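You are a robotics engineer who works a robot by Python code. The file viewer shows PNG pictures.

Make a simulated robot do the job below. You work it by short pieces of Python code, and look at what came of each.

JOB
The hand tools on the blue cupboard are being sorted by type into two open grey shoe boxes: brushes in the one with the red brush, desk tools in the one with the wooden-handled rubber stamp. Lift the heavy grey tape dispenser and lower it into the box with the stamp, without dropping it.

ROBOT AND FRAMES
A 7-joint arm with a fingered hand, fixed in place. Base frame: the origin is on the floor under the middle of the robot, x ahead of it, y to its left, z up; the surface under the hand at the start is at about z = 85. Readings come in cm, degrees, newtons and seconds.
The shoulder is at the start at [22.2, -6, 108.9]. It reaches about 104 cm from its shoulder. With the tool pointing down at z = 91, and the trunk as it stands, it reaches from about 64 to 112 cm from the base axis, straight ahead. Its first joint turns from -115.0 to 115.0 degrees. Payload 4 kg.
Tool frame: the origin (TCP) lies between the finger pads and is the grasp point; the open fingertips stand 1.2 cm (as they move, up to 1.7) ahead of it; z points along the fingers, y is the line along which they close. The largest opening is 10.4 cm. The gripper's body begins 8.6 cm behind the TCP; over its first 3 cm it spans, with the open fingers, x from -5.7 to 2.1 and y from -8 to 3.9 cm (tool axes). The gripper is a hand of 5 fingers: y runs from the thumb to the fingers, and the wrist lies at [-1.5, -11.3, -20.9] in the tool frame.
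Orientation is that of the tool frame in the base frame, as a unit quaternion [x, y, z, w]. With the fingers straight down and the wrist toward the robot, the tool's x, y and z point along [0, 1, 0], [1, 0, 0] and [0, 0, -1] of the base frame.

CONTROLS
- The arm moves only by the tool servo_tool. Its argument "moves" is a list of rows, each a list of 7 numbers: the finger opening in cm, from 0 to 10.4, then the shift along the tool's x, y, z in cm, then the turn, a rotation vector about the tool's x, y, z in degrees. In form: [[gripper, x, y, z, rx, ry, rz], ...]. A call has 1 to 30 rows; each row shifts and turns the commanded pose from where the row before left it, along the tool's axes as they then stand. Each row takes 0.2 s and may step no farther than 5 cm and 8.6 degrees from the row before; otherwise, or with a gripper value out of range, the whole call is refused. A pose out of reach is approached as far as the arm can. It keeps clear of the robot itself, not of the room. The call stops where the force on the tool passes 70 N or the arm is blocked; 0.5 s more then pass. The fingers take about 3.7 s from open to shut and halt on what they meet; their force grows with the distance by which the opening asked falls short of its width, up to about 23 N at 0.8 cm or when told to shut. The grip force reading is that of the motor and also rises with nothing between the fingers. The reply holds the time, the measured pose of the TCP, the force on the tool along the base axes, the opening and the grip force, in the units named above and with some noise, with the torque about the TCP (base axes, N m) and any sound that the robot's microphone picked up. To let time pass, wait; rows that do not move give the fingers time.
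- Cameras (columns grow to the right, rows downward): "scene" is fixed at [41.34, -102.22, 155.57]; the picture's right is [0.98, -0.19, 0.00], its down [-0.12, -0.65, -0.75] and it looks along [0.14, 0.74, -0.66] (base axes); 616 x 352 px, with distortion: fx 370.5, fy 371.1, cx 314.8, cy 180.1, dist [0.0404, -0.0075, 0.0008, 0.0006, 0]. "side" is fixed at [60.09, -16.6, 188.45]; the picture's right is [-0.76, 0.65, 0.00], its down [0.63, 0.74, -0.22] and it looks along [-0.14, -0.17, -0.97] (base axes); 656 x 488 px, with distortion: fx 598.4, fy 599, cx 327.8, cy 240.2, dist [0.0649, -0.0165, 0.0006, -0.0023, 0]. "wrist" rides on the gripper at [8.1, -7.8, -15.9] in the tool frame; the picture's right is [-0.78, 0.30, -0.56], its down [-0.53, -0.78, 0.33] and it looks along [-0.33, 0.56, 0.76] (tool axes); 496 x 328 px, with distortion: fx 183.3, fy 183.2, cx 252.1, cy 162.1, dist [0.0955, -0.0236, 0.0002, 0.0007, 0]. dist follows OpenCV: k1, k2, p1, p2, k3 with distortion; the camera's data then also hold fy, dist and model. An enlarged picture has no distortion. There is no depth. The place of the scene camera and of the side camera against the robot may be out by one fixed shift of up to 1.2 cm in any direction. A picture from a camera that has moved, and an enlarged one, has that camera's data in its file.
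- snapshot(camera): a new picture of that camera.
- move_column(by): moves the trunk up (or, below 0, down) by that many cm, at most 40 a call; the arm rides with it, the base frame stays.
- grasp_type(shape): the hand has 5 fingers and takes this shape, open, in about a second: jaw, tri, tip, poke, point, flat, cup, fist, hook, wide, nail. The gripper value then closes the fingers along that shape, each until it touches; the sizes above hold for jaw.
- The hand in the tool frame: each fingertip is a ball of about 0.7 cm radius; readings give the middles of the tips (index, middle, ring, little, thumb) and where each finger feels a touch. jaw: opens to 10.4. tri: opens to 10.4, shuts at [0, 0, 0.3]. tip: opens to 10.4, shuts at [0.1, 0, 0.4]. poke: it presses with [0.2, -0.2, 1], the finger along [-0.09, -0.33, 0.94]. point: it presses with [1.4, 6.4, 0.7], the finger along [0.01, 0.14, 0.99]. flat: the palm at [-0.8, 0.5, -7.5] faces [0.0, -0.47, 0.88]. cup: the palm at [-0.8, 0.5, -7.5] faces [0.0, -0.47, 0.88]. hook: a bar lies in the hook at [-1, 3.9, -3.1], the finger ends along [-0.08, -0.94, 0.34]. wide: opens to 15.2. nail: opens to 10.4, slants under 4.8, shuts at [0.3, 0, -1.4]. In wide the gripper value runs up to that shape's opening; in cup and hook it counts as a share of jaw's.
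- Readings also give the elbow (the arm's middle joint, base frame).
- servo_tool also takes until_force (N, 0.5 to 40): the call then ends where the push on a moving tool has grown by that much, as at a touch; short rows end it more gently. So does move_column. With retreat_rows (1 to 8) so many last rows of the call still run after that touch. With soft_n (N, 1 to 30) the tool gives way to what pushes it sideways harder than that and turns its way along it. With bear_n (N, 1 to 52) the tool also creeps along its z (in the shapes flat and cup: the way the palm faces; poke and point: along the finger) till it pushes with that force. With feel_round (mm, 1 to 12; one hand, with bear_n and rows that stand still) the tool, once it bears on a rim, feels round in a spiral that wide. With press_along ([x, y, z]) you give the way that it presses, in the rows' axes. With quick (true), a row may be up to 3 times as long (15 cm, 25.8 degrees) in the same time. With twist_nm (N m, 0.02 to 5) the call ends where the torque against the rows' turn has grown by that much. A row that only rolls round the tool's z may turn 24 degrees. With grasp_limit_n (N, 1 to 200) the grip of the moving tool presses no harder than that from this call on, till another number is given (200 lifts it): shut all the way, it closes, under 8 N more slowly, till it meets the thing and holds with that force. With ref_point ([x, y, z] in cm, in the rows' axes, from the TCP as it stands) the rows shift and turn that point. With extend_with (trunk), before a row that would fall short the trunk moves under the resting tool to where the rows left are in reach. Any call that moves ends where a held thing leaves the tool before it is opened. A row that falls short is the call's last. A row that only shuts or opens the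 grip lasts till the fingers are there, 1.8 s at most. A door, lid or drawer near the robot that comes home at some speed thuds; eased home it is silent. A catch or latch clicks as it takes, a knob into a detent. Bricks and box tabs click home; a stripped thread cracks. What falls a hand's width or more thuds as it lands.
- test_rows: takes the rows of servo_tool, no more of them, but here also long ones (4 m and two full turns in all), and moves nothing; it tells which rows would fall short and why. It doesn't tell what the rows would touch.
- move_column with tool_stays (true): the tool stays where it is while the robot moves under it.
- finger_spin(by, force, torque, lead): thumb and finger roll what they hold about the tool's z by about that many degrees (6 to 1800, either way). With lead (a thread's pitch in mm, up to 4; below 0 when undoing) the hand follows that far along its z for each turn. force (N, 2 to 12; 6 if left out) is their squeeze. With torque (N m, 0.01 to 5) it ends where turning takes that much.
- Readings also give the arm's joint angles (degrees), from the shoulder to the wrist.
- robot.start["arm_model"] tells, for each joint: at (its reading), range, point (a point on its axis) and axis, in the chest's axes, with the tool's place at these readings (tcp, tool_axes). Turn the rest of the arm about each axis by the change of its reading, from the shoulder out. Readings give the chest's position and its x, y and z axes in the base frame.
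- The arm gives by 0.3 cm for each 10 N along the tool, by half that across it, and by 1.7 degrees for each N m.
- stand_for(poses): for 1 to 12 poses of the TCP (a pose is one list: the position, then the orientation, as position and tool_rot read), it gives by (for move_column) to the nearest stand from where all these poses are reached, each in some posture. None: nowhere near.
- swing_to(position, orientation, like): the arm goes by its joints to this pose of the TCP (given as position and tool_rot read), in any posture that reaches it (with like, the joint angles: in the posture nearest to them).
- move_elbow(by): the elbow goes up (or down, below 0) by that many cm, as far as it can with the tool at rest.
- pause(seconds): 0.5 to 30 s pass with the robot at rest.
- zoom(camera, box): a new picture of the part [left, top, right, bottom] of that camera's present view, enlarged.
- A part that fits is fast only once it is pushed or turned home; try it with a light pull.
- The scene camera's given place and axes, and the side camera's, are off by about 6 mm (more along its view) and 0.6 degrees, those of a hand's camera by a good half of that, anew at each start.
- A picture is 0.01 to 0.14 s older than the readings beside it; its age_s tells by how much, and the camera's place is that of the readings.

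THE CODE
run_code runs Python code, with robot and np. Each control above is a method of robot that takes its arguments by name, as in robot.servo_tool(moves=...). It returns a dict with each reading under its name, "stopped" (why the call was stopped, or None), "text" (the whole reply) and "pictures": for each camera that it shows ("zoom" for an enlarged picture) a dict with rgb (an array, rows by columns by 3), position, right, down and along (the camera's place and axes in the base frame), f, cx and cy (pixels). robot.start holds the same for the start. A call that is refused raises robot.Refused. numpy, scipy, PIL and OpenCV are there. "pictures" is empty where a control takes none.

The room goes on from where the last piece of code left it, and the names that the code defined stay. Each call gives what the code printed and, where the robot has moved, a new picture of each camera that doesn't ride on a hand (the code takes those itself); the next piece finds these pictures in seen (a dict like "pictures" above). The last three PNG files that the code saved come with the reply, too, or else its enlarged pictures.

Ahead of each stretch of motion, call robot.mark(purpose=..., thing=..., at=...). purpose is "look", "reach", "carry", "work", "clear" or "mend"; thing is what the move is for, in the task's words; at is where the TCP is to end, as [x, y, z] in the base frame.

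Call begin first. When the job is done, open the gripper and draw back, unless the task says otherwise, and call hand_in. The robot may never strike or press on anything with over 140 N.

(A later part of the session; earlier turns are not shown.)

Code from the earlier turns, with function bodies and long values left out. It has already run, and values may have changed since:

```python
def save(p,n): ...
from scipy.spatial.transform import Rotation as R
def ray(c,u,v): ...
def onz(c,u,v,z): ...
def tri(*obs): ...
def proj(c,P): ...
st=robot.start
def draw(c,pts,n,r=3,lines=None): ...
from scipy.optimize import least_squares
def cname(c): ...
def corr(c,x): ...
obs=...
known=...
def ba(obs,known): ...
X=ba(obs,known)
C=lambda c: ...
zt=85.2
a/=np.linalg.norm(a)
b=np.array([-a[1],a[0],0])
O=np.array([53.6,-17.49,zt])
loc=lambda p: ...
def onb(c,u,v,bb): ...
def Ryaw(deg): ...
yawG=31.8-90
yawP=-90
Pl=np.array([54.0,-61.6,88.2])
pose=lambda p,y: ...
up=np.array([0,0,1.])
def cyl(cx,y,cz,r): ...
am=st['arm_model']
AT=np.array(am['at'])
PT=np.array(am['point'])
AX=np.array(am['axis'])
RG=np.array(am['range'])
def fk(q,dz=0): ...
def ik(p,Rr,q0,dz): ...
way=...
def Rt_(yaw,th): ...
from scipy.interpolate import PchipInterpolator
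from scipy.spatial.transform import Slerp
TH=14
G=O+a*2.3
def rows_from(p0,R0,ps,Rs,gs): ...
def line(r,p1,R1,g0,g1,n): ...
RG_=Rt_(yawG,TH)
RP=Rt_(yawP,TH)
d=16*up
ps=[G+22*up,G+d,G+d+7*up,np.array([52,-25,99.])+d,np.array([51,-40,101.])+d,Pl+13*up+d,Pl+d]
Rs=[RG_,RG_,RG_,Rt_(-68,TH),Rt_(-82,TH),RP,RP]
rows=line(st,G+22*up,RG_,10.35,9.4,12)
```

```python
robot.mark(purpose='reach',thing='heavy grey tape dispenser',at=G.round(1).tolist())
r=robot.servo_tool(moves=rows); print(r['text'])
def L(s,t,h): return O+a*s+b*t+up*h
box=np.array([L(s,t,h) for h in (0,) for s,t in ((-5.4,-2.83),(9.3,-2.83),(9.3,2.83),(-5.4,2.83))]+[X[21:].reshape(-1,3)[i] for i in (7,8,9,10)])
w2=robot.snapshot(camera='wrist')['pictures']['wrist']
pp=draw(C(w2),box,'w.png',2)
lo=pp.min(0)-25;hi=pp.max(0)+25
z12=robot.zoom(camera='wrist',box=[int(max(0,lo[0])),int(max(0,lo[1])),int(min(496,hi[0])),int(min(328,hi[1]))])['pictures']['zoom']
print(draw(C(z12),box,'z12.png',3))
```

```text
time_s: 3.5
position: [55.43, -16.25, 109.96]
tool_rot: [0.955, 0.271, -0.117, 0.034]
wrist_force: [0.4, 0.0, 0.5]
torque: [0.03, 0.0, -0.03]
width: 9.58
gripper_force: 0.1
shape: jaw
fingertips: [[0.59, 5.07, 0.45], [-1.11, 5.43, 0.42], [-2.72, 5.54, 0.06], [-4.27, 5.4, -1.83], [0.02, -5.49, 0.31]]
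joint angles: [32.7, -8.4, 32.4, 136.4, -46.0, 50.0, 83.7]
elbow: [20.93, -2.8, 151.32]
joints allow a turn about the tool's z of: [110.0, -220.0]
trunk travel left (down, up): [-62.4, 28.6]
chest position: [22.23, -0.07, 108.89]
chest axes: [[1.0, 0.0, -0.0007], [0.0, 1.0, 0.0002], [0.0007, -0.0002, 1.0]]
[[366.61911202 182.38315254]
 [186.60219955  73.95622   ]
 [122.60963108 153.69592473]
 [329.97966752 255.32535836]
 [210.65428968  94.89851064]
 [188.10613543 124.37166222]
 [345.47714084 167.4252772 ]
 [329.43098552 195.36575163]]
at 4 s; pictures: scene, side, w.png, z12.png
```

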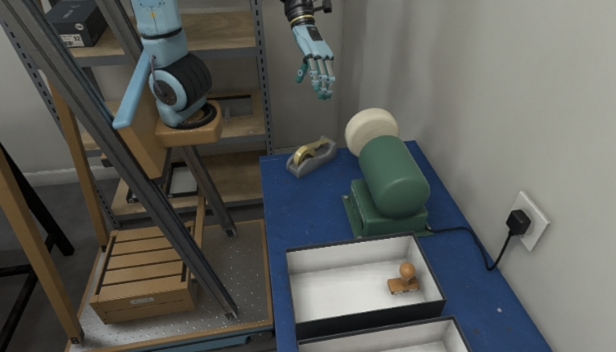

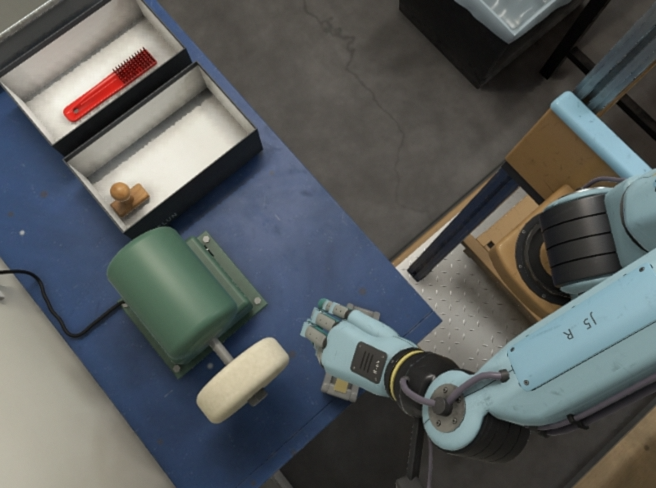

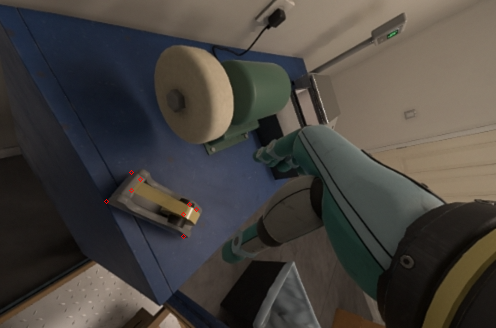

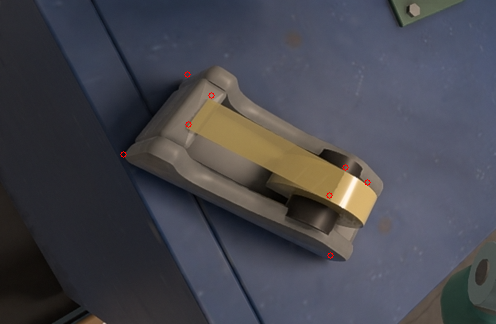

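```python
r=robot.move_column(by=-16); print(r['text'])
w3=robot.snapshot(camera='wrist')['pictures']['wrist']
pp=draw(C(w3),box,'w.png',2)
lo=pp.min(0)-30;hi=pp.max(0)+30
z13=robot.zoom(camera='wrist',box=[int(max(0,lo[0])),int(max(0,lo[1])),int(min(496,hi[0])),int(min(328,hi[1]))])['pictures']['zoom']
print(draw(C(z13),box,'z13.png',3))
tipsof=lambda r:R.from_quat(r['tool_rot']).apply(np.array(r['fingertips']))+r['position']
z14=robot.zoom(camera='scene',box=[260,90,400,190])['pictures']['zoom']
print(draw(C(z14),tipsof(r),'z14.png',3)); print([loc(p) for p in tipsof(r)])
```

```text
time_s: 6.0
position: [55.44, -16.33, 94.02]
tool_rot: [0.955, 0.271, -0.116, 0.034]
wrist_force: [0.1, -0.1, 0.1]
torque: [-0.01, 0.0, -0.02]
width: 9.58
gripper_force: 0.1
shape: jaw
fingertips: [[0.59, 5.07, 0.45], [-1.11, 5.43, 0.42], [-2.72, 5.54, 0.06], [-4.27, 5.4, -1.83], [0.02, -5.49, 0.31]]
joint angles: [23.3, -12.5, 22.7, 140.2, -45.4, 49.9, 82.6]
elbow: [20.66, -2.56, 134.72]
trunk travel left (down, up): [-46.4, 44.6]
chest position: [25.24, -0.07, 92.86]
chest axes: [[1.0, 0.0, -0.0008], [0.0, 1.0, 0.0002], [0.0008, -0.0002, 1.0]]
[[349.93963022 188.34441972]
 [186.83140229  67.43395958]
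 [125.0438657  152.84095948]
 [323.67116065 264.22875524]
 [233.25547033  82.55729563]
 [212.35240546 115.50322819]
 [367.68251933 170.27457579]
 [356.21445949 201.47197068]]
[[293.18896121 204.12543259]
 [280.7650983  210.01291544]
 [267.47221264 210.51663904]
 [255.9248799  191.26276945]
 [200.79012928 146.43723838]]
[array([ 2.63, -5.06,  8.25]), array([ 0.99, -5.41,  8.69]), array([-0.49, -5.52,  9.43]), array([-1.54, -5.37, 11.63]), array([2.13, 5.51, 8.5 ])]
at 6 s; pictures: scene, side, w.png, z13.png, z14.png
```

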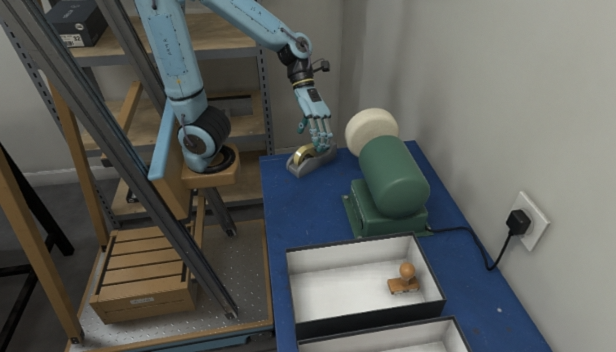

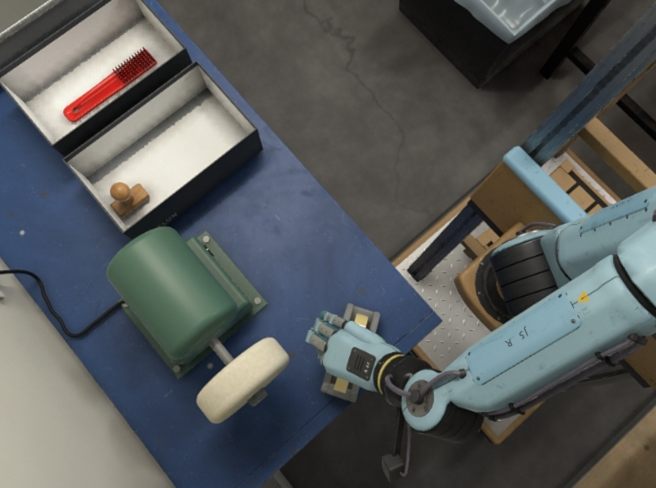

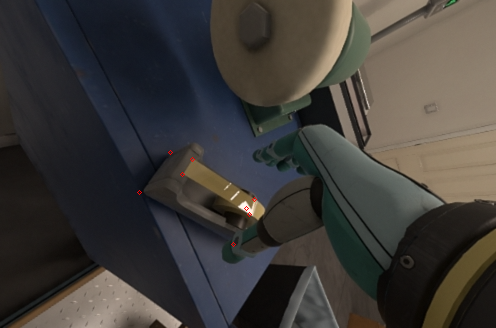

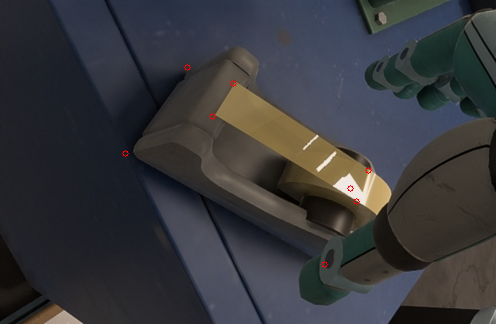

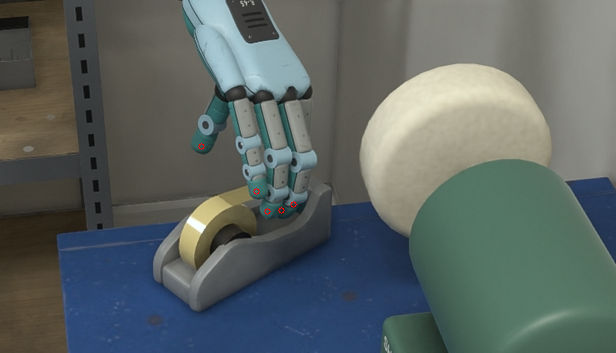

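```python
obs['te1']+= [(z12,211,98),(z13,235,84)]; obs['te2']+=[(z12,189,127),(z13,214,117)]
obs['s1']+=[(z12,293,39),(z13,284,39)]
known+=[(tipsof(r)[4],z14,202,145),(tipsof(r)[3],z14,258,189),(tipsof(r)[2],z14,269,209)]
X=ba(obs,known)
PP=X[21:].reshape(-1,3); print([loc(PP[i]) for i in (7,8,9,10)])
for th in (14,17,20):
    RG_=Rt_(yawG,th);RP=Rt_(yawP,th)
    ps=[G,G+5*up,np.array([54,-25,97.]),np.array([52,-40,101.]),Pl+13*up,Pl]
    Rs=[RG_,RG_,Rt_(-66,th),Rt_(-82,th),RP,RP]
    print(th,robot.test_rows(moves=rows_from(r['position'],R.from_quat(r['tool_rot']),ps,Rs,[9.4]*6))['text'])
    q=np.array(r['joint angles'])
    for p,Q in zip(ps,Rs):
        q,e=ik(p-[3,0,0],Q,q,-16);print('  ',p.round(1),q.round(0),round(e,2))
```

```text
15.207182924465135 [-0.07  0.67 -1.33 -0.13 -0.05  0.55  0.11 -0.56 -0.71 -0.07  0.04  0.29
 -0.32 -0.13  0.44 -0.05 -0.05 -0.13 -0.21 -0.14 -0.04]
r1 [ 43.56 -53.65  94.29]
r2 [ 70.61 -53.63  94.36]
r3 [ 70.62 -69.68  94.36]
r4 [ 43.49 -69.51  94.31]
ball [ 67.14 -60.84  91.45]
tc [ 40.15 -10.48  85.28]
tc2 [ 89.61 -10.42  85.17]
te1 [ 61.19 -13.79  90.83]
te2 [ 60.2  -12.18  90.81]
tt1 [ 54.01 -18.22  92.27]
tt2 [ 53.07 -16.61  92.22]
s1 [ 62.78 -22.4   85.21]
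s2 [ 46.92 -22.7   85.18]
[array([ 8.39, -0.86,  5.63]), array([8.41, 1.04, 5.61]), array([-0.03, -0.84,  7.07]), array([0.01, 1.02, 7.02])]
14 every row is in reach
fingertips at the last pose, as now bent (base frame): [[54.6, -66.5, 87.5], [53.0, -66.9, 88.0], [51.5, -67.0, 88.8], [50.4, -66.9, 90.9], [54.0, -56.0, 87.8]]
   [ 55.6 -16.3  87.9] [ 23.  -4.  25. 146. -57.  45.  99.] 0.01
   [ 55.6 -16.3  92.9] [ 22. -11.  22. 141. -48.  49.  86.] 0.01
   [ 54. -25.  97.] [ 28. -12.  11. 136. -46.  50.  74.] 0.01
   [ 52. -40. 101.] [ 38.  -4.   0. 121. -45.  52.  65.] 0.01
   [ 54.  -61.6 101.2] [ 51.  20.  -3.  91. -40.  51.  52.] 0.02
   [ 54.  -61.6  88.2] [ 48.  27.  -8. 101. -49.  37.  67.] 0.02
17 every row is in reach
fingertips at the last pose, as now bent (base frame): [[54.6, -66.5, 87.5], [53.0, -66.9, 88.1], [51.5, -67.0, 88.9], [50.5, -66.9, 91.1], [54.0, -56.0, 87.8]]
   [ 55.6 -16.3  87.9] [ 22.  -3.  25. 144. -57.  48.  99.] 0.01
   [ 55.6 -16.3  92.9] [ 21.  -9.  23. 140. -48.  52.  86.] 0.01
   [ 54. -25.  97.] [ 28. -11.  13. 135. -47.  52.  74.] 0.01
   [ 52. -40. 101.] [ 38.  -3.   2. 121. -47.  54.  66.] 0.01
   [ 54.  -61.6 101.2] [ 51.  21.  -2.  90. -42.  54.  52.] 0.02
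   [ 54.  -61.6  88.2] [ 48.  28.  -6. 100. -51.  41.  68.] 0.01
20 every row is in reach
fingertips at the last pose, as now bent (base frame): [[54.5, -66.5, 87.4], [53.0, -66.9, 88.1], [51.6, -67.0, 89.1], [50.7, -66.9, 91.3], [54.0, -56.0, 87.8]]
   [ 55.6 -16.3  87.9] [ 21.  -1.  26. 143. -56.  52.  98.] 0.01
   [ 55.6 -16.3  92.9] [ 21.  -7.  24. 139. -49.  55.  86.] 0.01
   [ 54. -25.  97.] [ 27. -10.  14. 134. -48.  55.  74.] 0.01
   [ 52. -40. 101.] [ 38.  -1.   3. 120. -48.  57.  66.] 0.01
   [ 54.  -61.6 101.2] [ 51.  22.  -1.  89. -44.  56.  52.] 0.02
   [ 54.  -61.6  88.2] [ 48.  29.  -5.  99. -52.  44.  68.] 0.01
at 6 s; pictures: scene, side
```

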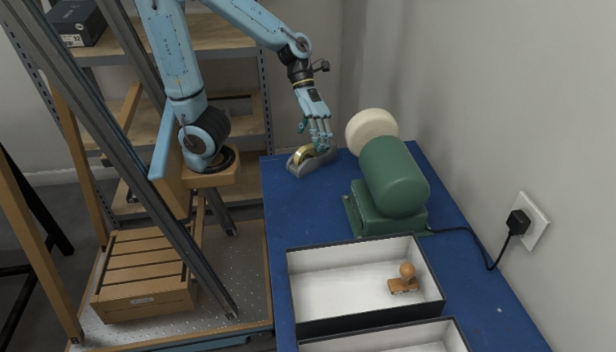

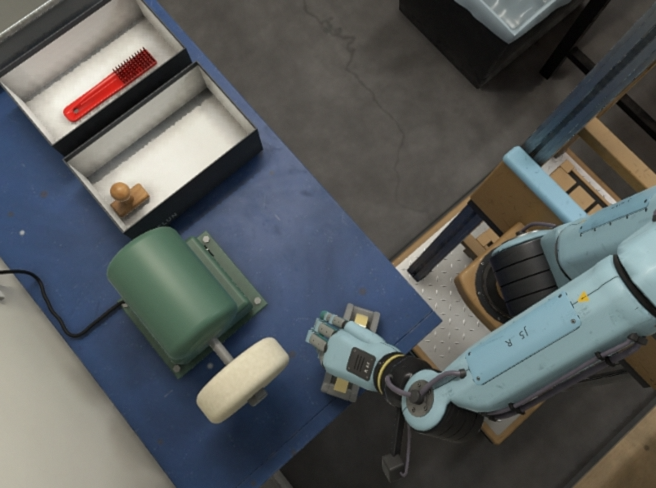

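```python
TH=15;RG_=Rt_(yawG,TH);RP=Rt_(yawP,TH)
G=L(2.3,0.08,2.6)
rows=line(r,G,RG_,9.3,8.4,6)
r=robot.servo_tool(moves=rows); print(r['text']); print([loc(p) for p in tipsof(r)])
z14=robot.zoom(camera='scene',box=[270,110,370,190])['pictures']['zoom'];save(z14,'z14.png')
z13=robot.zoom(camera='wrist',box=[120,90,340,290])['pictures']['zoom'];save(z13,'z13.png')
```

```text
time_s: 7.7
position: [55.58, -16.09, 87.67]
tool_rot: [0.953, 0.271, -0.127, 0.033]
wrist_force: [-0.9, 0.3, 0.2]
torque: [-0.02, 0.01, 0.0]
width: 8.42
gripper_force: 0.1
shape: jaw
fingertips: [[0.56, 4.93, 0.44], [-1.16, 4.96, 0.42], [-2.7, 4.99, -0.01], [-4.17, 4.91, -1.49], [0.03, -5.07, 0.25]]
joint angles: [23.8, -3.9, 26.1, 145.1, -56.0, 46.3, 98.6]
elbow: [26.57, -4.81, 135.68]
joints allow a turn about the tool's z of: [200.0, -10.0]
trunk travel left (down, up): [-46.4, 44.6]
chest position: [25.24, -0.07, 92.85]
chest axes: [[1.0, 0.0, -0.0008], [0.0, 1.0, 0.0002], [0.0008, -0.0002, 1.0]]
[array([ 2.84, -4.78,  1.87]), array([ 1.18, -4.81,  2.34]), array([-0.19, -4.84,  3.15]), array([-1.23, -4.77,  4.96]), array([2.39, 5.22, 2.25])]
at 8 s; pictures: scene, side, z14.png, z13.png
```

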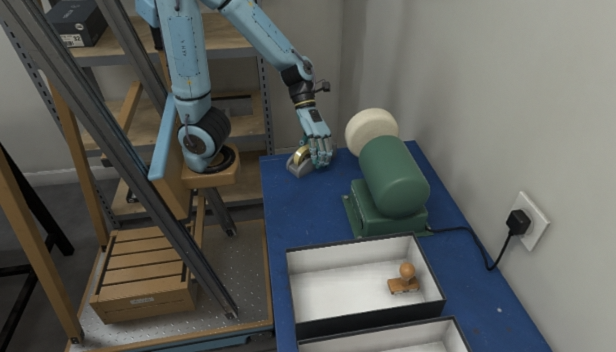

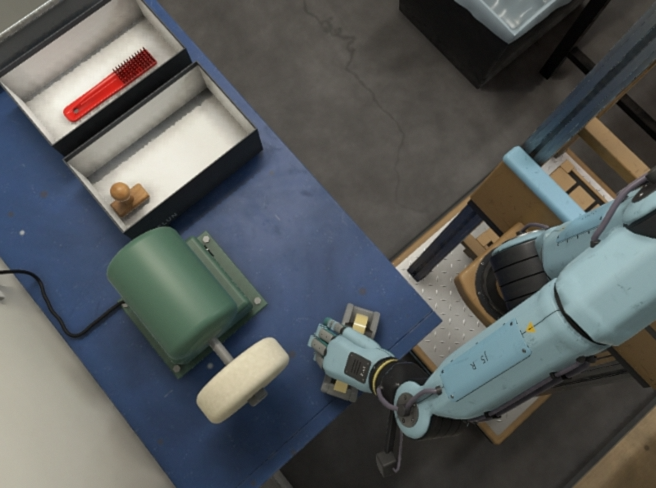

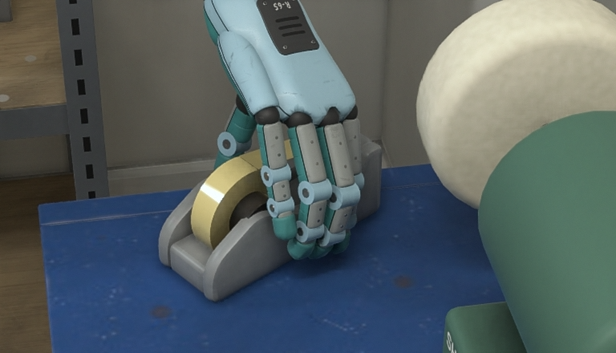

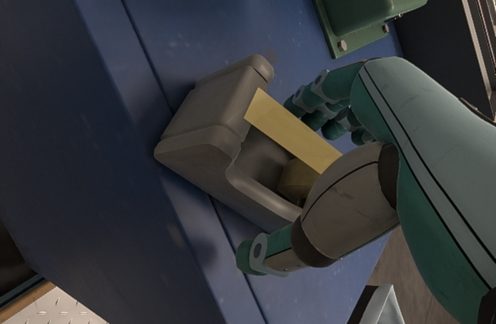

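```python
Rc=R.from_quat(r['tool_rot'])
dv=Rc.inv().apply(-0.4*up-0.15*a-0.08*b)
r=robot.servo_tool(moves=[[7.6,*dv.tolist(),0,0,0],[0,0,0,0,0,0,0],[0,0,0,0,0,0,0]]); print(r['text']); print([loc(p) for p in tipsof(r)])
rg=r
z14=robot.zoom(camera='scene',box=[270,110,370,190])['pictures']['zoom'];save(z14,'z14.png')
zg=robot.zoom(camera='wrist',box=[120,90,340,290])['pictures']['zoom'];save(zg,'z13.png')
```

```text
time_s: 10.1
position: [55.52, -16.25, 87.34]
tool_rot: [0.953, 0.273, -0.127, 0.032]
wrist_force: [0.6, -0.6, -0.6]
mean force: [0.04, -0.11, 0.13]
torque: [0.08, 0.04, 0.15]
width: 4.8
gripper_force: 23.3
shape: jaw
fingertips: [[0.62, 3.2, 0.39], [-1.1, 3.13, 0.35], [-2.86, 3.22, -0.05], [-4.32, 3.07, -1.24], [0.0, -3.49, 0.35]]
touch: [[0.61, 2.78, 0.36], [-1.14, 2.67, 0.36], [-2.8, 2.59, -0.04], [-4.31, 2.68, -1.22], [0.02, -3.08, 0.33]]
joint angles: [24.0, -3.4, 25.9, 145.5, -56.9, 45.6, 99.3]
elbow: [26.84, -4.88, 135.48]
joints allow a turn about the tool's z of: [200.0, 0.0]
trunk travel left (down, up): [-46.4, 44.6]
chest position: [25.24, -0.07, 92.85]
chest axes: [[1.0, 0.0, -0.0008], [0.0, 1.0, 0.0003], [0.0008, -0.0003, 1.0]]
[array([ 2.79, -3.15,  1.58]), array([ 1.14, -3.09,  2.06]), array([-0.46, -3.19,  2.9 ]), array([-1.56, -3.05,  4.43]), array([2.19, 3.53, 1.83])]
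at 10 s; pictures: scene, side, z14.png, z13.png
```

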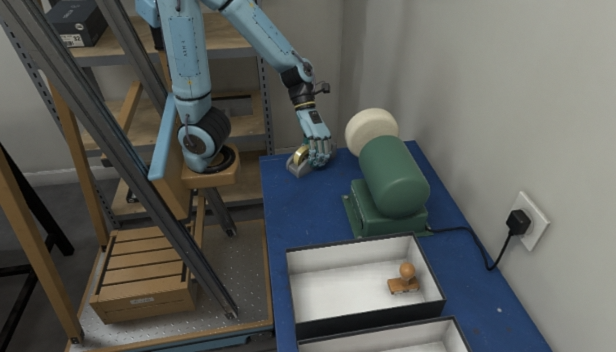

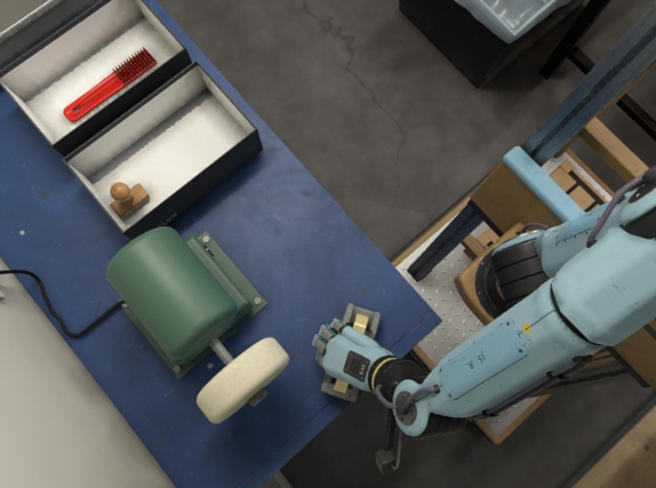

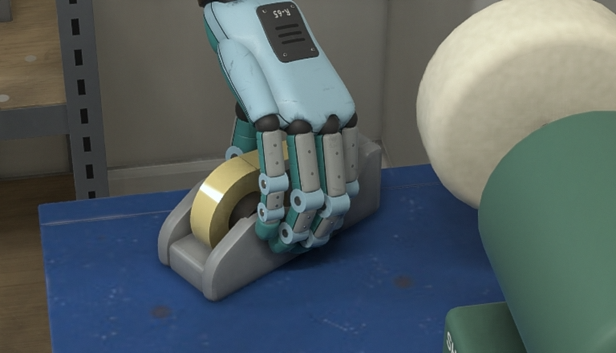

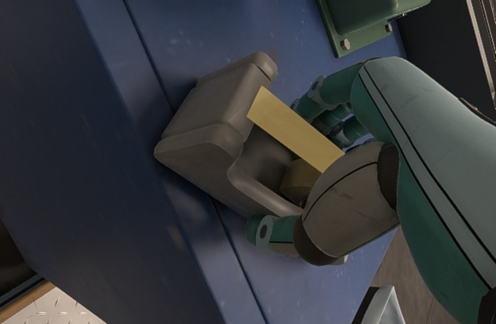

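```python
Pl=np.array([54.0,-61.8,87.7])
robot.mark(purpose='carry',thing='heavy grey tape dispenser',at=Pl.tolist())
rows=line(r,np.array(r['position'])+2.2*up,R.from_quat(r['tool_rot']),0,0,6)
r=robot.servo_tool(moves=rows); print(r['text'])
z14=robot.zoom(camera='scene',box=[270,110,370,190])['pictures']['zoom'];save(z14,'z14.png')
zl=robot.zoom(camera='wrist',box=[120,90,340,290])['pictures']['zoom'];save(zl,'z13.png')
```

```text
time_s: 11.6
position: [55.45, -16.28, 89.55]
tool_rot: [0.953, 0.271, -0.127, 0.033]
wrist_force: [-0.4, 0.3, -5.8]
torque: [0.01, -0.01, 0.01]
width: 4.69
gripper_force: 23.3
shape: jaw
fingertips: [[0.62, 3.2, 0.39], [-1.1, 3.13, 0.35], [-2.78, 3.07, 0.08], [-4.11, 3.03, -1.14], [0.11, -3.48, 0.37]]
touch: [[0.49, 2.78, 0.34], [-1.16, 2.69, 0.5], [-2.73, 2.57, 0.01], [-4.21, 2.49, -1.11], [0.26, -3.11, 0.27]]
joint angles: [23.8, -6.6, 25.0, 143.9, -52.6, 47.0, 93.2]
elbow: [24.54, -3.97, 135.53]
joints allow a turn about the tool's z of: [200.0, -280.0]
trunk travel left (down, up): [-46.4, 44.6]
chest position: [25.25, -0.07, 92.85]
chest axes: [[1.0, 0.0, -0.0009], [0.0, 1.0, 0.0003], [0.0009, -0.0003, 1.0]]
at 12 s; pictures: scene, side, z14.png, z13.png
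```

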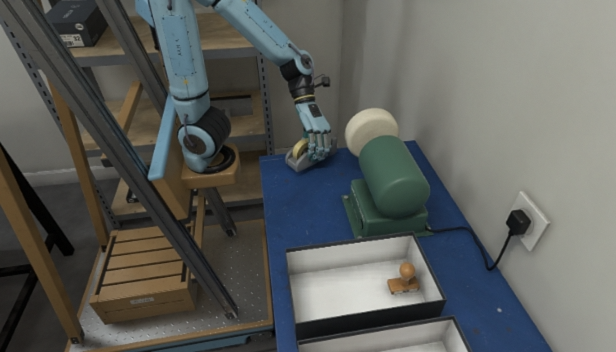

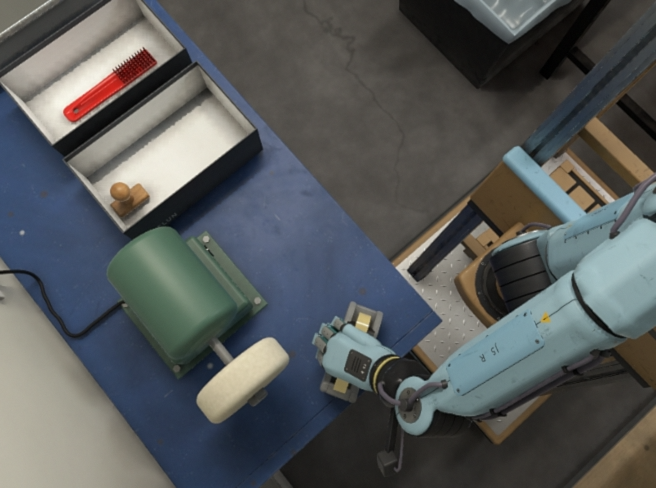

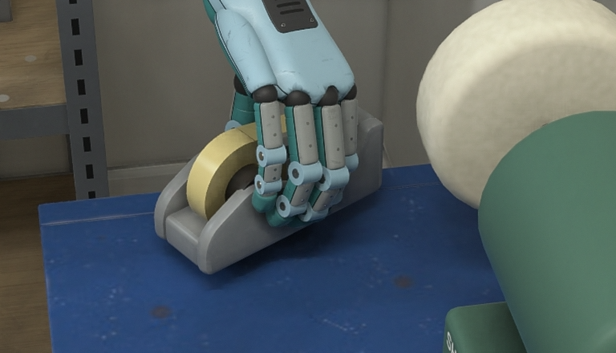

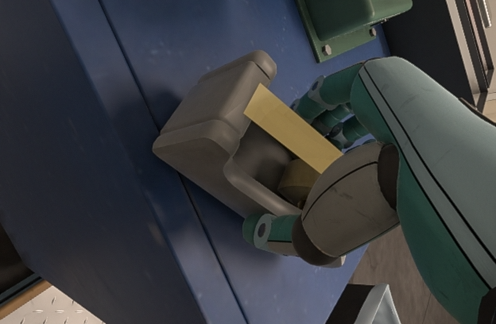

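```python
Pl=np.array([54.1,-61.3,87.7])
p0=np.array(r['position'])
wp=np.array([p0,[54.6,-18.5,93.5],[52.6,-28,98.2],[52.0,-42,100.6],[53.0,-55,100.8],[54.1,-61.3,99.5]])
u=np.r_[0,np.cumsum(np.linalg.norm(np.diff(wp,axis=0),axis=1))];u/=u[-1]
sp=PchipInterpolator(u,wp)
n=22;t=np.arange(1,n+1)/n;s=t*t*(3-2*t)
R0=R.from_quat(r['tool_rot']);sl=Slerp([0,1],R.concatenate([R0,RP]))
rows=rows_from(p0,R0,sp(s),[sl(k) for k in s],[0]*n)
tr=robot.test_rows(moves=rows)['text'];print(tr)
if tr.startswith('every row'):
    robot.mark(purpose='carry',thing='heavy grey tape dispenser',at=Pl.tolist())
    r=robot.servo_tool(moves=rows); print(r['text'])
    z14=robot.zoom(camera='scene',box=[260,170,470,345])['pictures']['zoom'];save(z14,'z14.png')
    z15=robot.zoom(camera='side',box=[40,30,300,250])['pictures']['zoom'];save(z15,'z15.png')
    w4=robot.snapshot(camera='wrist')['pictures']['wrist'];save(w4,'w.png')
```

```text
every row is in reach
fingertips at the last pose, as now bent (base frame): [[54.7, -64.5, 99.1], [53.1, -64.5, 99.6], [51.6, -64.4, 100.4], [50.5, -64.3, 101.9], [54.3, -57.8, 99.3]]
time_s: 17.0
position: [54.34, -61.35, 99.71]
tool_rot: [0.992, 0.003, -0.13, 0.002]
wrist_force: [0.4, 0.0, -6.0]
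torque: [-0.01, -0.02, -0.01]
width: 4.62
gripper_force: 22.8
shape: jaw
fingertips: [[0.6, 3.07, 0.41], [-1.1, 3.07, 0.45], [-2.79, 3.11, 0.0], [-4.11, 3.03, -1.14], [-0.06, -3.61, 0.25]]
touch: [[0.57, 2.68, 0.37], [-1.1, 2.67, 0.39], [-2.68, 2.62, 0.01], [-4.19, 2.63, -1.17], [-0.03, -3.06, 0.35]]
joint angles: [48.0, 20.5, -6.6, 92.3, -39.7, 49.6, 52.6]
elbow: [37.29, -20.07, 131.28]
joints allow a turn about the tool's z of: [100.0, -150.0]
trunk travel left (down, up): [-46.4, 44.6]
chest position: [25.26, -0.07, 92.77]
chest axes: [[1.0, 0.0, -0.0011], [0.0, 1.0, 0.0011], [0.0011, -0.0011, 1.0]]
at 17 s; pictures: scene, side, z14.png, z15.png, w.png
```

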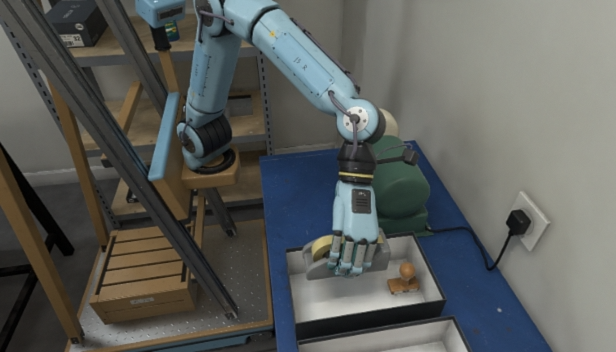

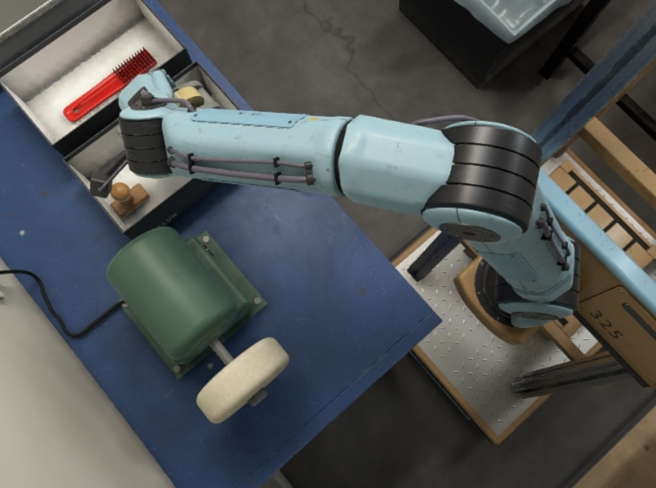

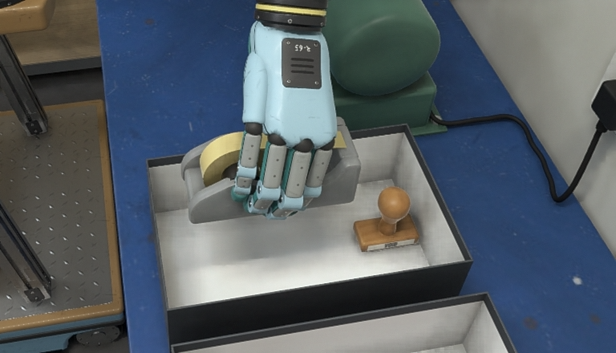

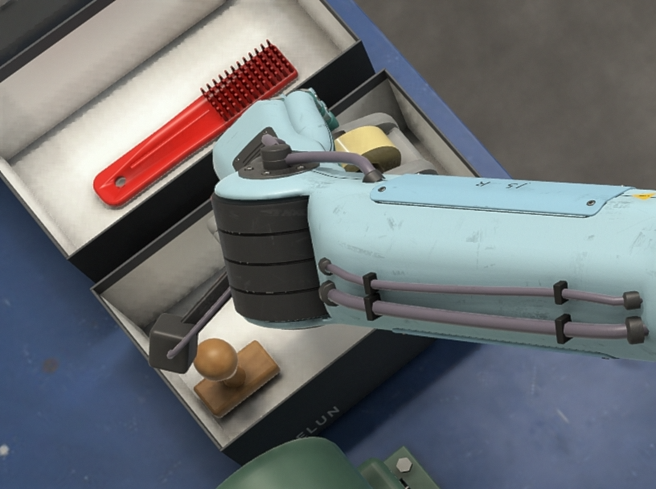

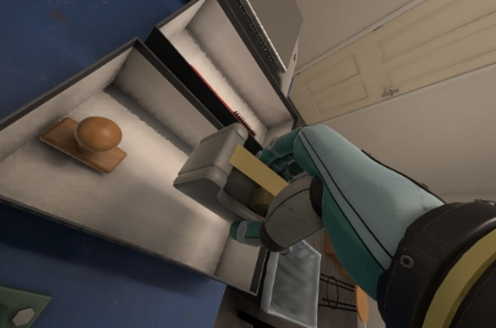

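```python
Rg=R.from_quat(rg['tool_rot']); foot=Rg.inv().apply(np.array([L(s,t+.15,0) for s,t in ((-5.4,-2.83),(9.3,-2.83),(9.3,2.83),(-5.4,2.83))])-rg['position'])
now=R.from_quat(r['tool_rot']).apply(foot)+r['position']; print(now.round(1))
low=now.copy();low[:,2]=85.5
pts=np.vstack([now,low,PP[:4]]);ln=[(k+i,k+(i+1)%4) for k in (0,4,8) for i in range(4)]
draw(C(z14),pts,'z14.png',2,ln);draw(C(w4),pts,'w.png',2,ln)
zl=robot.zoom(camera='wrist',box=[120,90,340,290])['pictures']['zoom'];save(zl,'z13.png')
```

```text
[[ 46.7 -64.1  97.6]
 [ 61.4 -64.1  97.6]
 [ 61.3 -58.4  97.6]
 [ 46.6 -58.5  97.5]]
at 17 s; pictures: z14.png, w.png, z13.png
```

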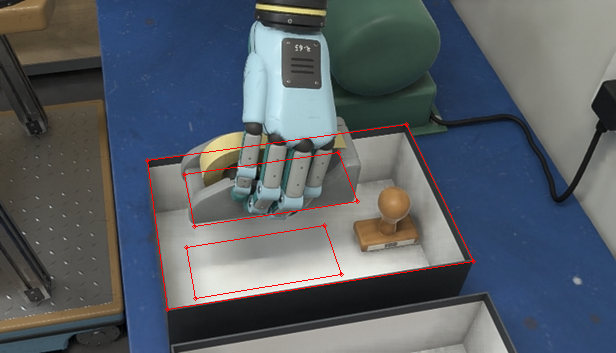

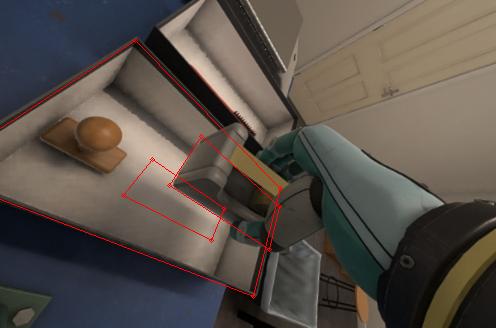

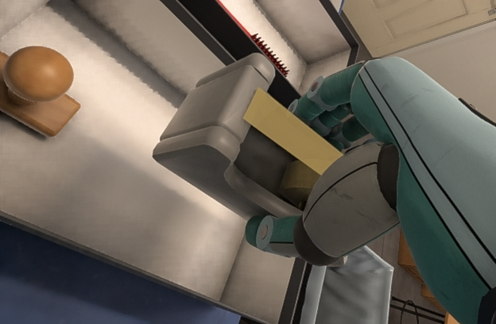

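```python
Rc=R.from_quat(r['tool_rot']);dn=Rc.inv().apply(-up)
steps=[0.5,1.2,1.7,1.9,1.8,1.5,1.1,0.6,0.3]
r=robot.servo_tool(moves=[[0,*(dn*k).tolist(),0,0,0] for k in steps]); print(r['position'],r['wrist_force'],r['stopped'])
if r['stopped'] is None and r['wrist_force'][2]<-4:
    r=robot.servo_tool(moves=[[0,*(dn*0.2).tolist(),0,0,0]]*12,until_force=4.5)
print(r['text'])
z14=robot.zoom(camera='scene',box=[260,170,470,345])['pictures']['zoom'];save(z14,'z14.png')
w4=robot.snapshot(camera='wrist')['pictures']['wrist'];save(w4,'w.png')
```

```text
[54.17, -61.35, 88.96] [-1.3, 1.4, -6.2] None
time_s: 22.0
position: [54.15, -61.24, 87.54]
tool_rot: [0.991, 0.003, -0.131, 0.0]
wrist_force: [-0.8, -0.5, -3.2]
torque: [0.04, -0.06, 0.02]
width: 4.61
gripper_force: 22.9
shape: jaw
fingertips: [[0.6, 3.07, 0.41], [-1.1, 3.07, 0.45], [-2.79, 3.11, 0.0], [-4.28, 3.07, -1.15], [-0.06, -3.61, 0.25]]
touch: [[0.66, 2.63, 0.4], [-1.14, 2.68, 0.47], [-2.69, 2.59, 0.02], [-4.28, 2.53, -1.21], [0.04, -3.04, 0.29]]
joint angles: [44.0, 27.5, -12.1, 101.5, -46.9, 36.6, 66.0]
elbow: [41.04, -22.49, 128.65]
joints allow a turn about the tool's z of: [120.0, -170.0]
trunk travel left (down, up): [-46.3, 44.7]
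chest position: [25.26, -0.07, 92.77]
chest axes: [[1.0, 0.0, -0.001], [0.0, 1.0, 0.0011], [0.001, -0.0011, 1.0]]
stopped in row 10: the force on the tool changed by as much as was asked; the commanded pose now lies on the row's line, as far along as the tool got
at 22 s; pictures: scene, side, z14.png, w.png
```

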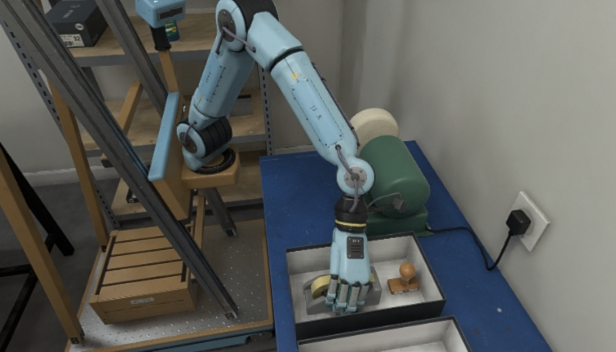

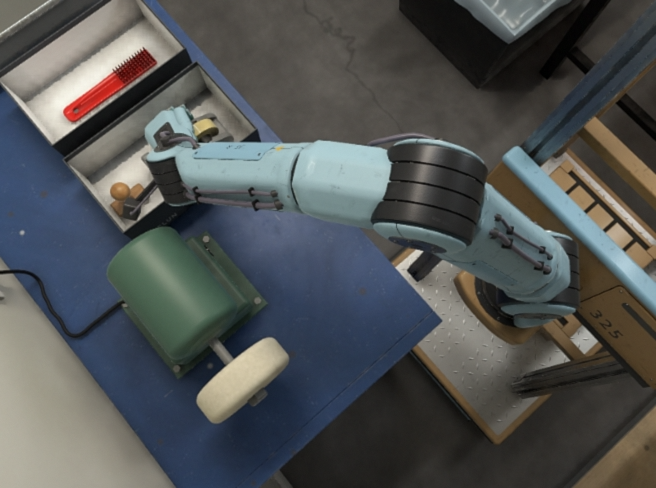

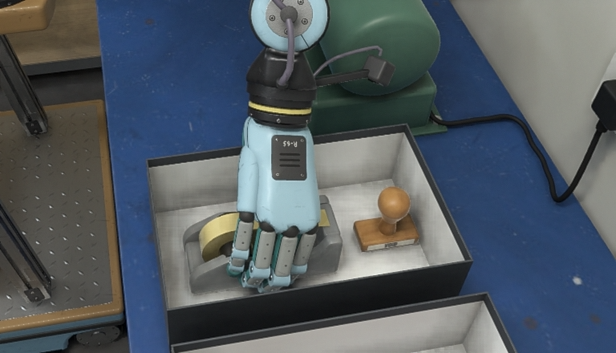

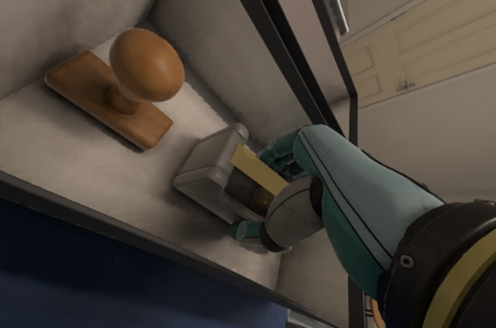

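```python
End=np.array([53.5,-60.5,108.])
robot.mark(purpose='clear',thing='heavy grey tape dispenser',at=End.tolist())
r=robot.servo_tool(moves=[[0,*(dn*0.1).tolist(),0,0,0],[7.6,0,0,0,0,0,0]]); print(r['text'])
z14=robot.zoom(camera='scene',box=[260,170,470,345])['pictures']['zoom'];save(z14,'z14.png')
zl=robot.zoom(camera='wrist',box=[120,90,340,290])['pictures']['zoom'];save(zl,'z13.png')
```

```text
time_s: 23.5
position: [54.13, -61.17, 87.68]
tool_rot: [0.991, 0.003, -0.131, 0.0]
wrist_force: [-0.4, 0.1, 0.2]
torque: [-0.03, -0.03, 0.02]
width: 7.76
gripper_force: 0.1
shape: jaw
fingertips: [[0.54, 4.42, 0.46], [-1.16, 4.53, 0.45], [-2.78, 4.59, 0.05], [-4.22, 4.59, -1.37], [0.04, -4.61, 0.29]]
joint angles: [43.8, 27.6, -12.3, 101.6, -47.2, 36.5, 66.4]
elbow: [41.24, -22.71, 128.58]
joints allow a turn about the tool's z of: [120.0, -170.0]
trunk travel left (down, up): [-46.3, 44.7]
chest position: [25.26, -0.06, 92.77]
chest axes: [[1.0, 0.0, -0.001], [0.0, 1.0, 0.0009], [0.001, -0.0009, 1.0]]
at 24 s; pictures: scene, side, z14.png, z13.png
```

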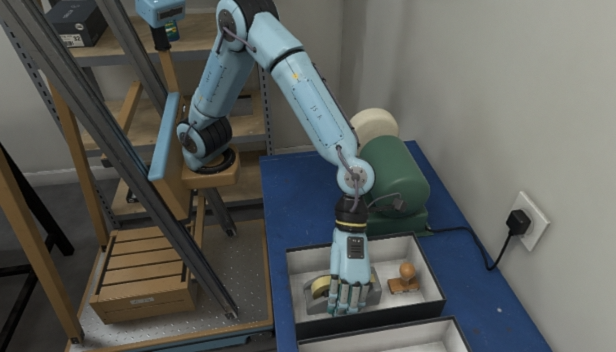

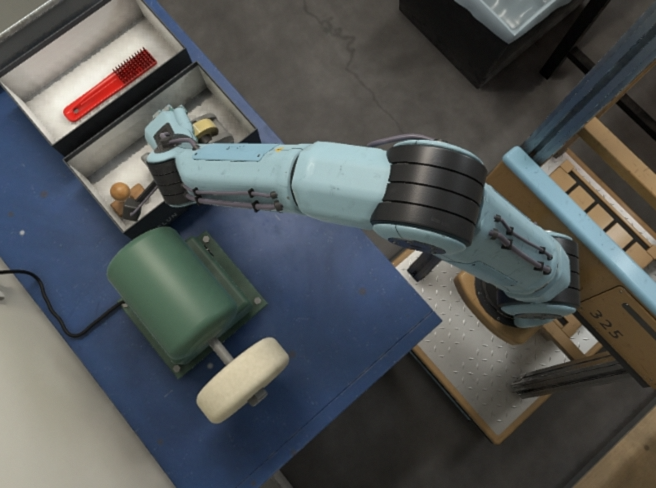

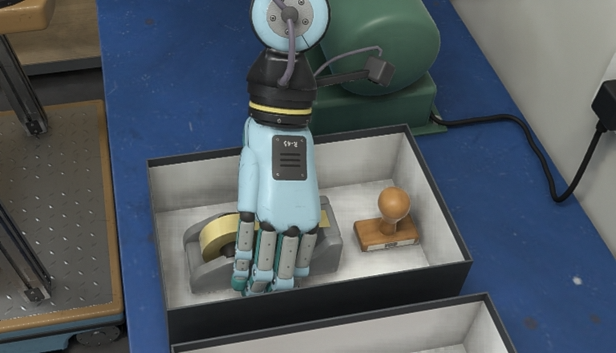

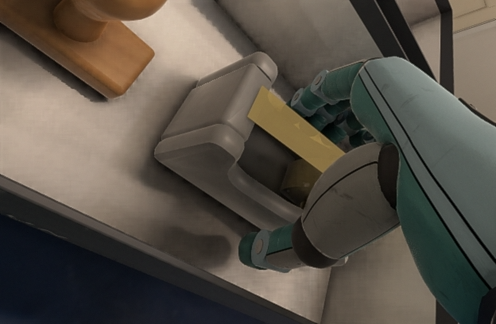

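```python
End=np.array(r['position'])+23*up
robot.mark(purpose='clear',thing='heavy grey tape dispenser',at=End.round(1).tolist())
rows=line(r,End,R.from_quat(r['tool_rot']),7.6,7.6,12)
for i,g in zip(range(7,12),(8.2,8.8,9.4,9.9,10.4)): rows[i][0]=g
r=robot.servo_tool(moves=rows); print(r['text'])
save(robot.zoom(camera='scene',box=[270,215,470,345])['pictures']['zoom'],'z14.png')
save(robot.snapshot(camera='wrist')['pictures']['wrist'],'w.png')
```

```text
time_s: 26.5
position: [54.02, -61.22, 110.58]
tool_rot: [0.991, 0.003, -0.131, 0.0]
wrist_force: [-0.3, 0.5, -0.1]
torque: [-0.06, 0.01, 0.0]
width: 10.38
gripper_force: 0.0
shape: jaw
fingertips: [[0.51, 5.85, 0.28], [-1.26, 5.9, 0.36], [-2.72, 6.01, 0.04], [-4.2, 5.7, -1.83], [0.04, -6.03, 0.21]]
joint angles: [46.5, 17.9, -8.9, 79.3, -32.7, 61.8, 40.6]
elbow: [36.14, -18.77, 131.8]
joints allow a turn about the tool's z of: [80.0, -120.0]
trunk travel left (down, up): [-46.3, 44.7]
chest position: [25.25, -0.05, 92.77]
chest axes: [[1.0, 0.0, -0.0009], [0.0, 1.0, 0.0009], [0.0009, -0.0009, 1.0]]
at 26 s; pictures: scene, side, z14.png, w.png
```

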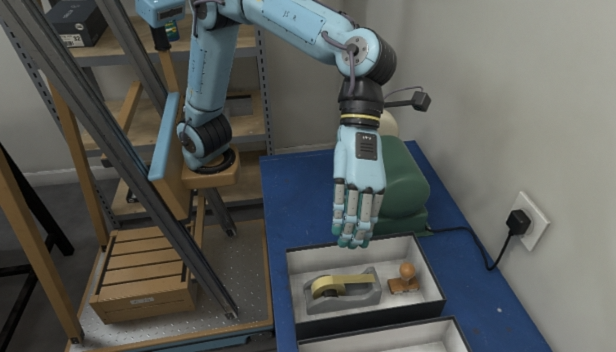

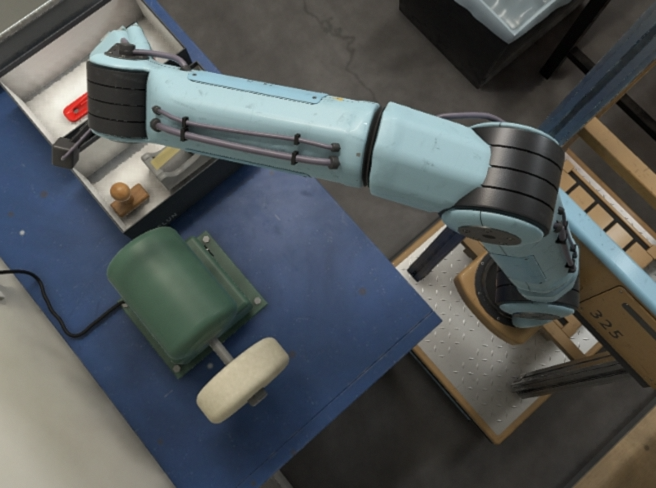

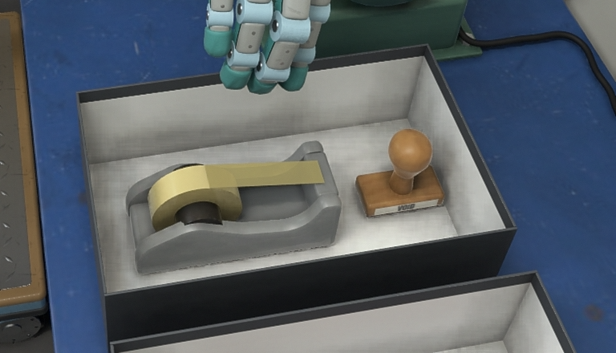

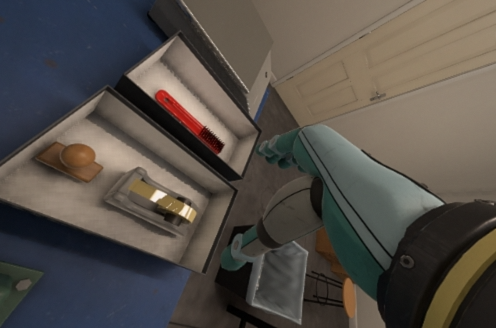

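Request:
hand_in()

```text
Handed in.
```

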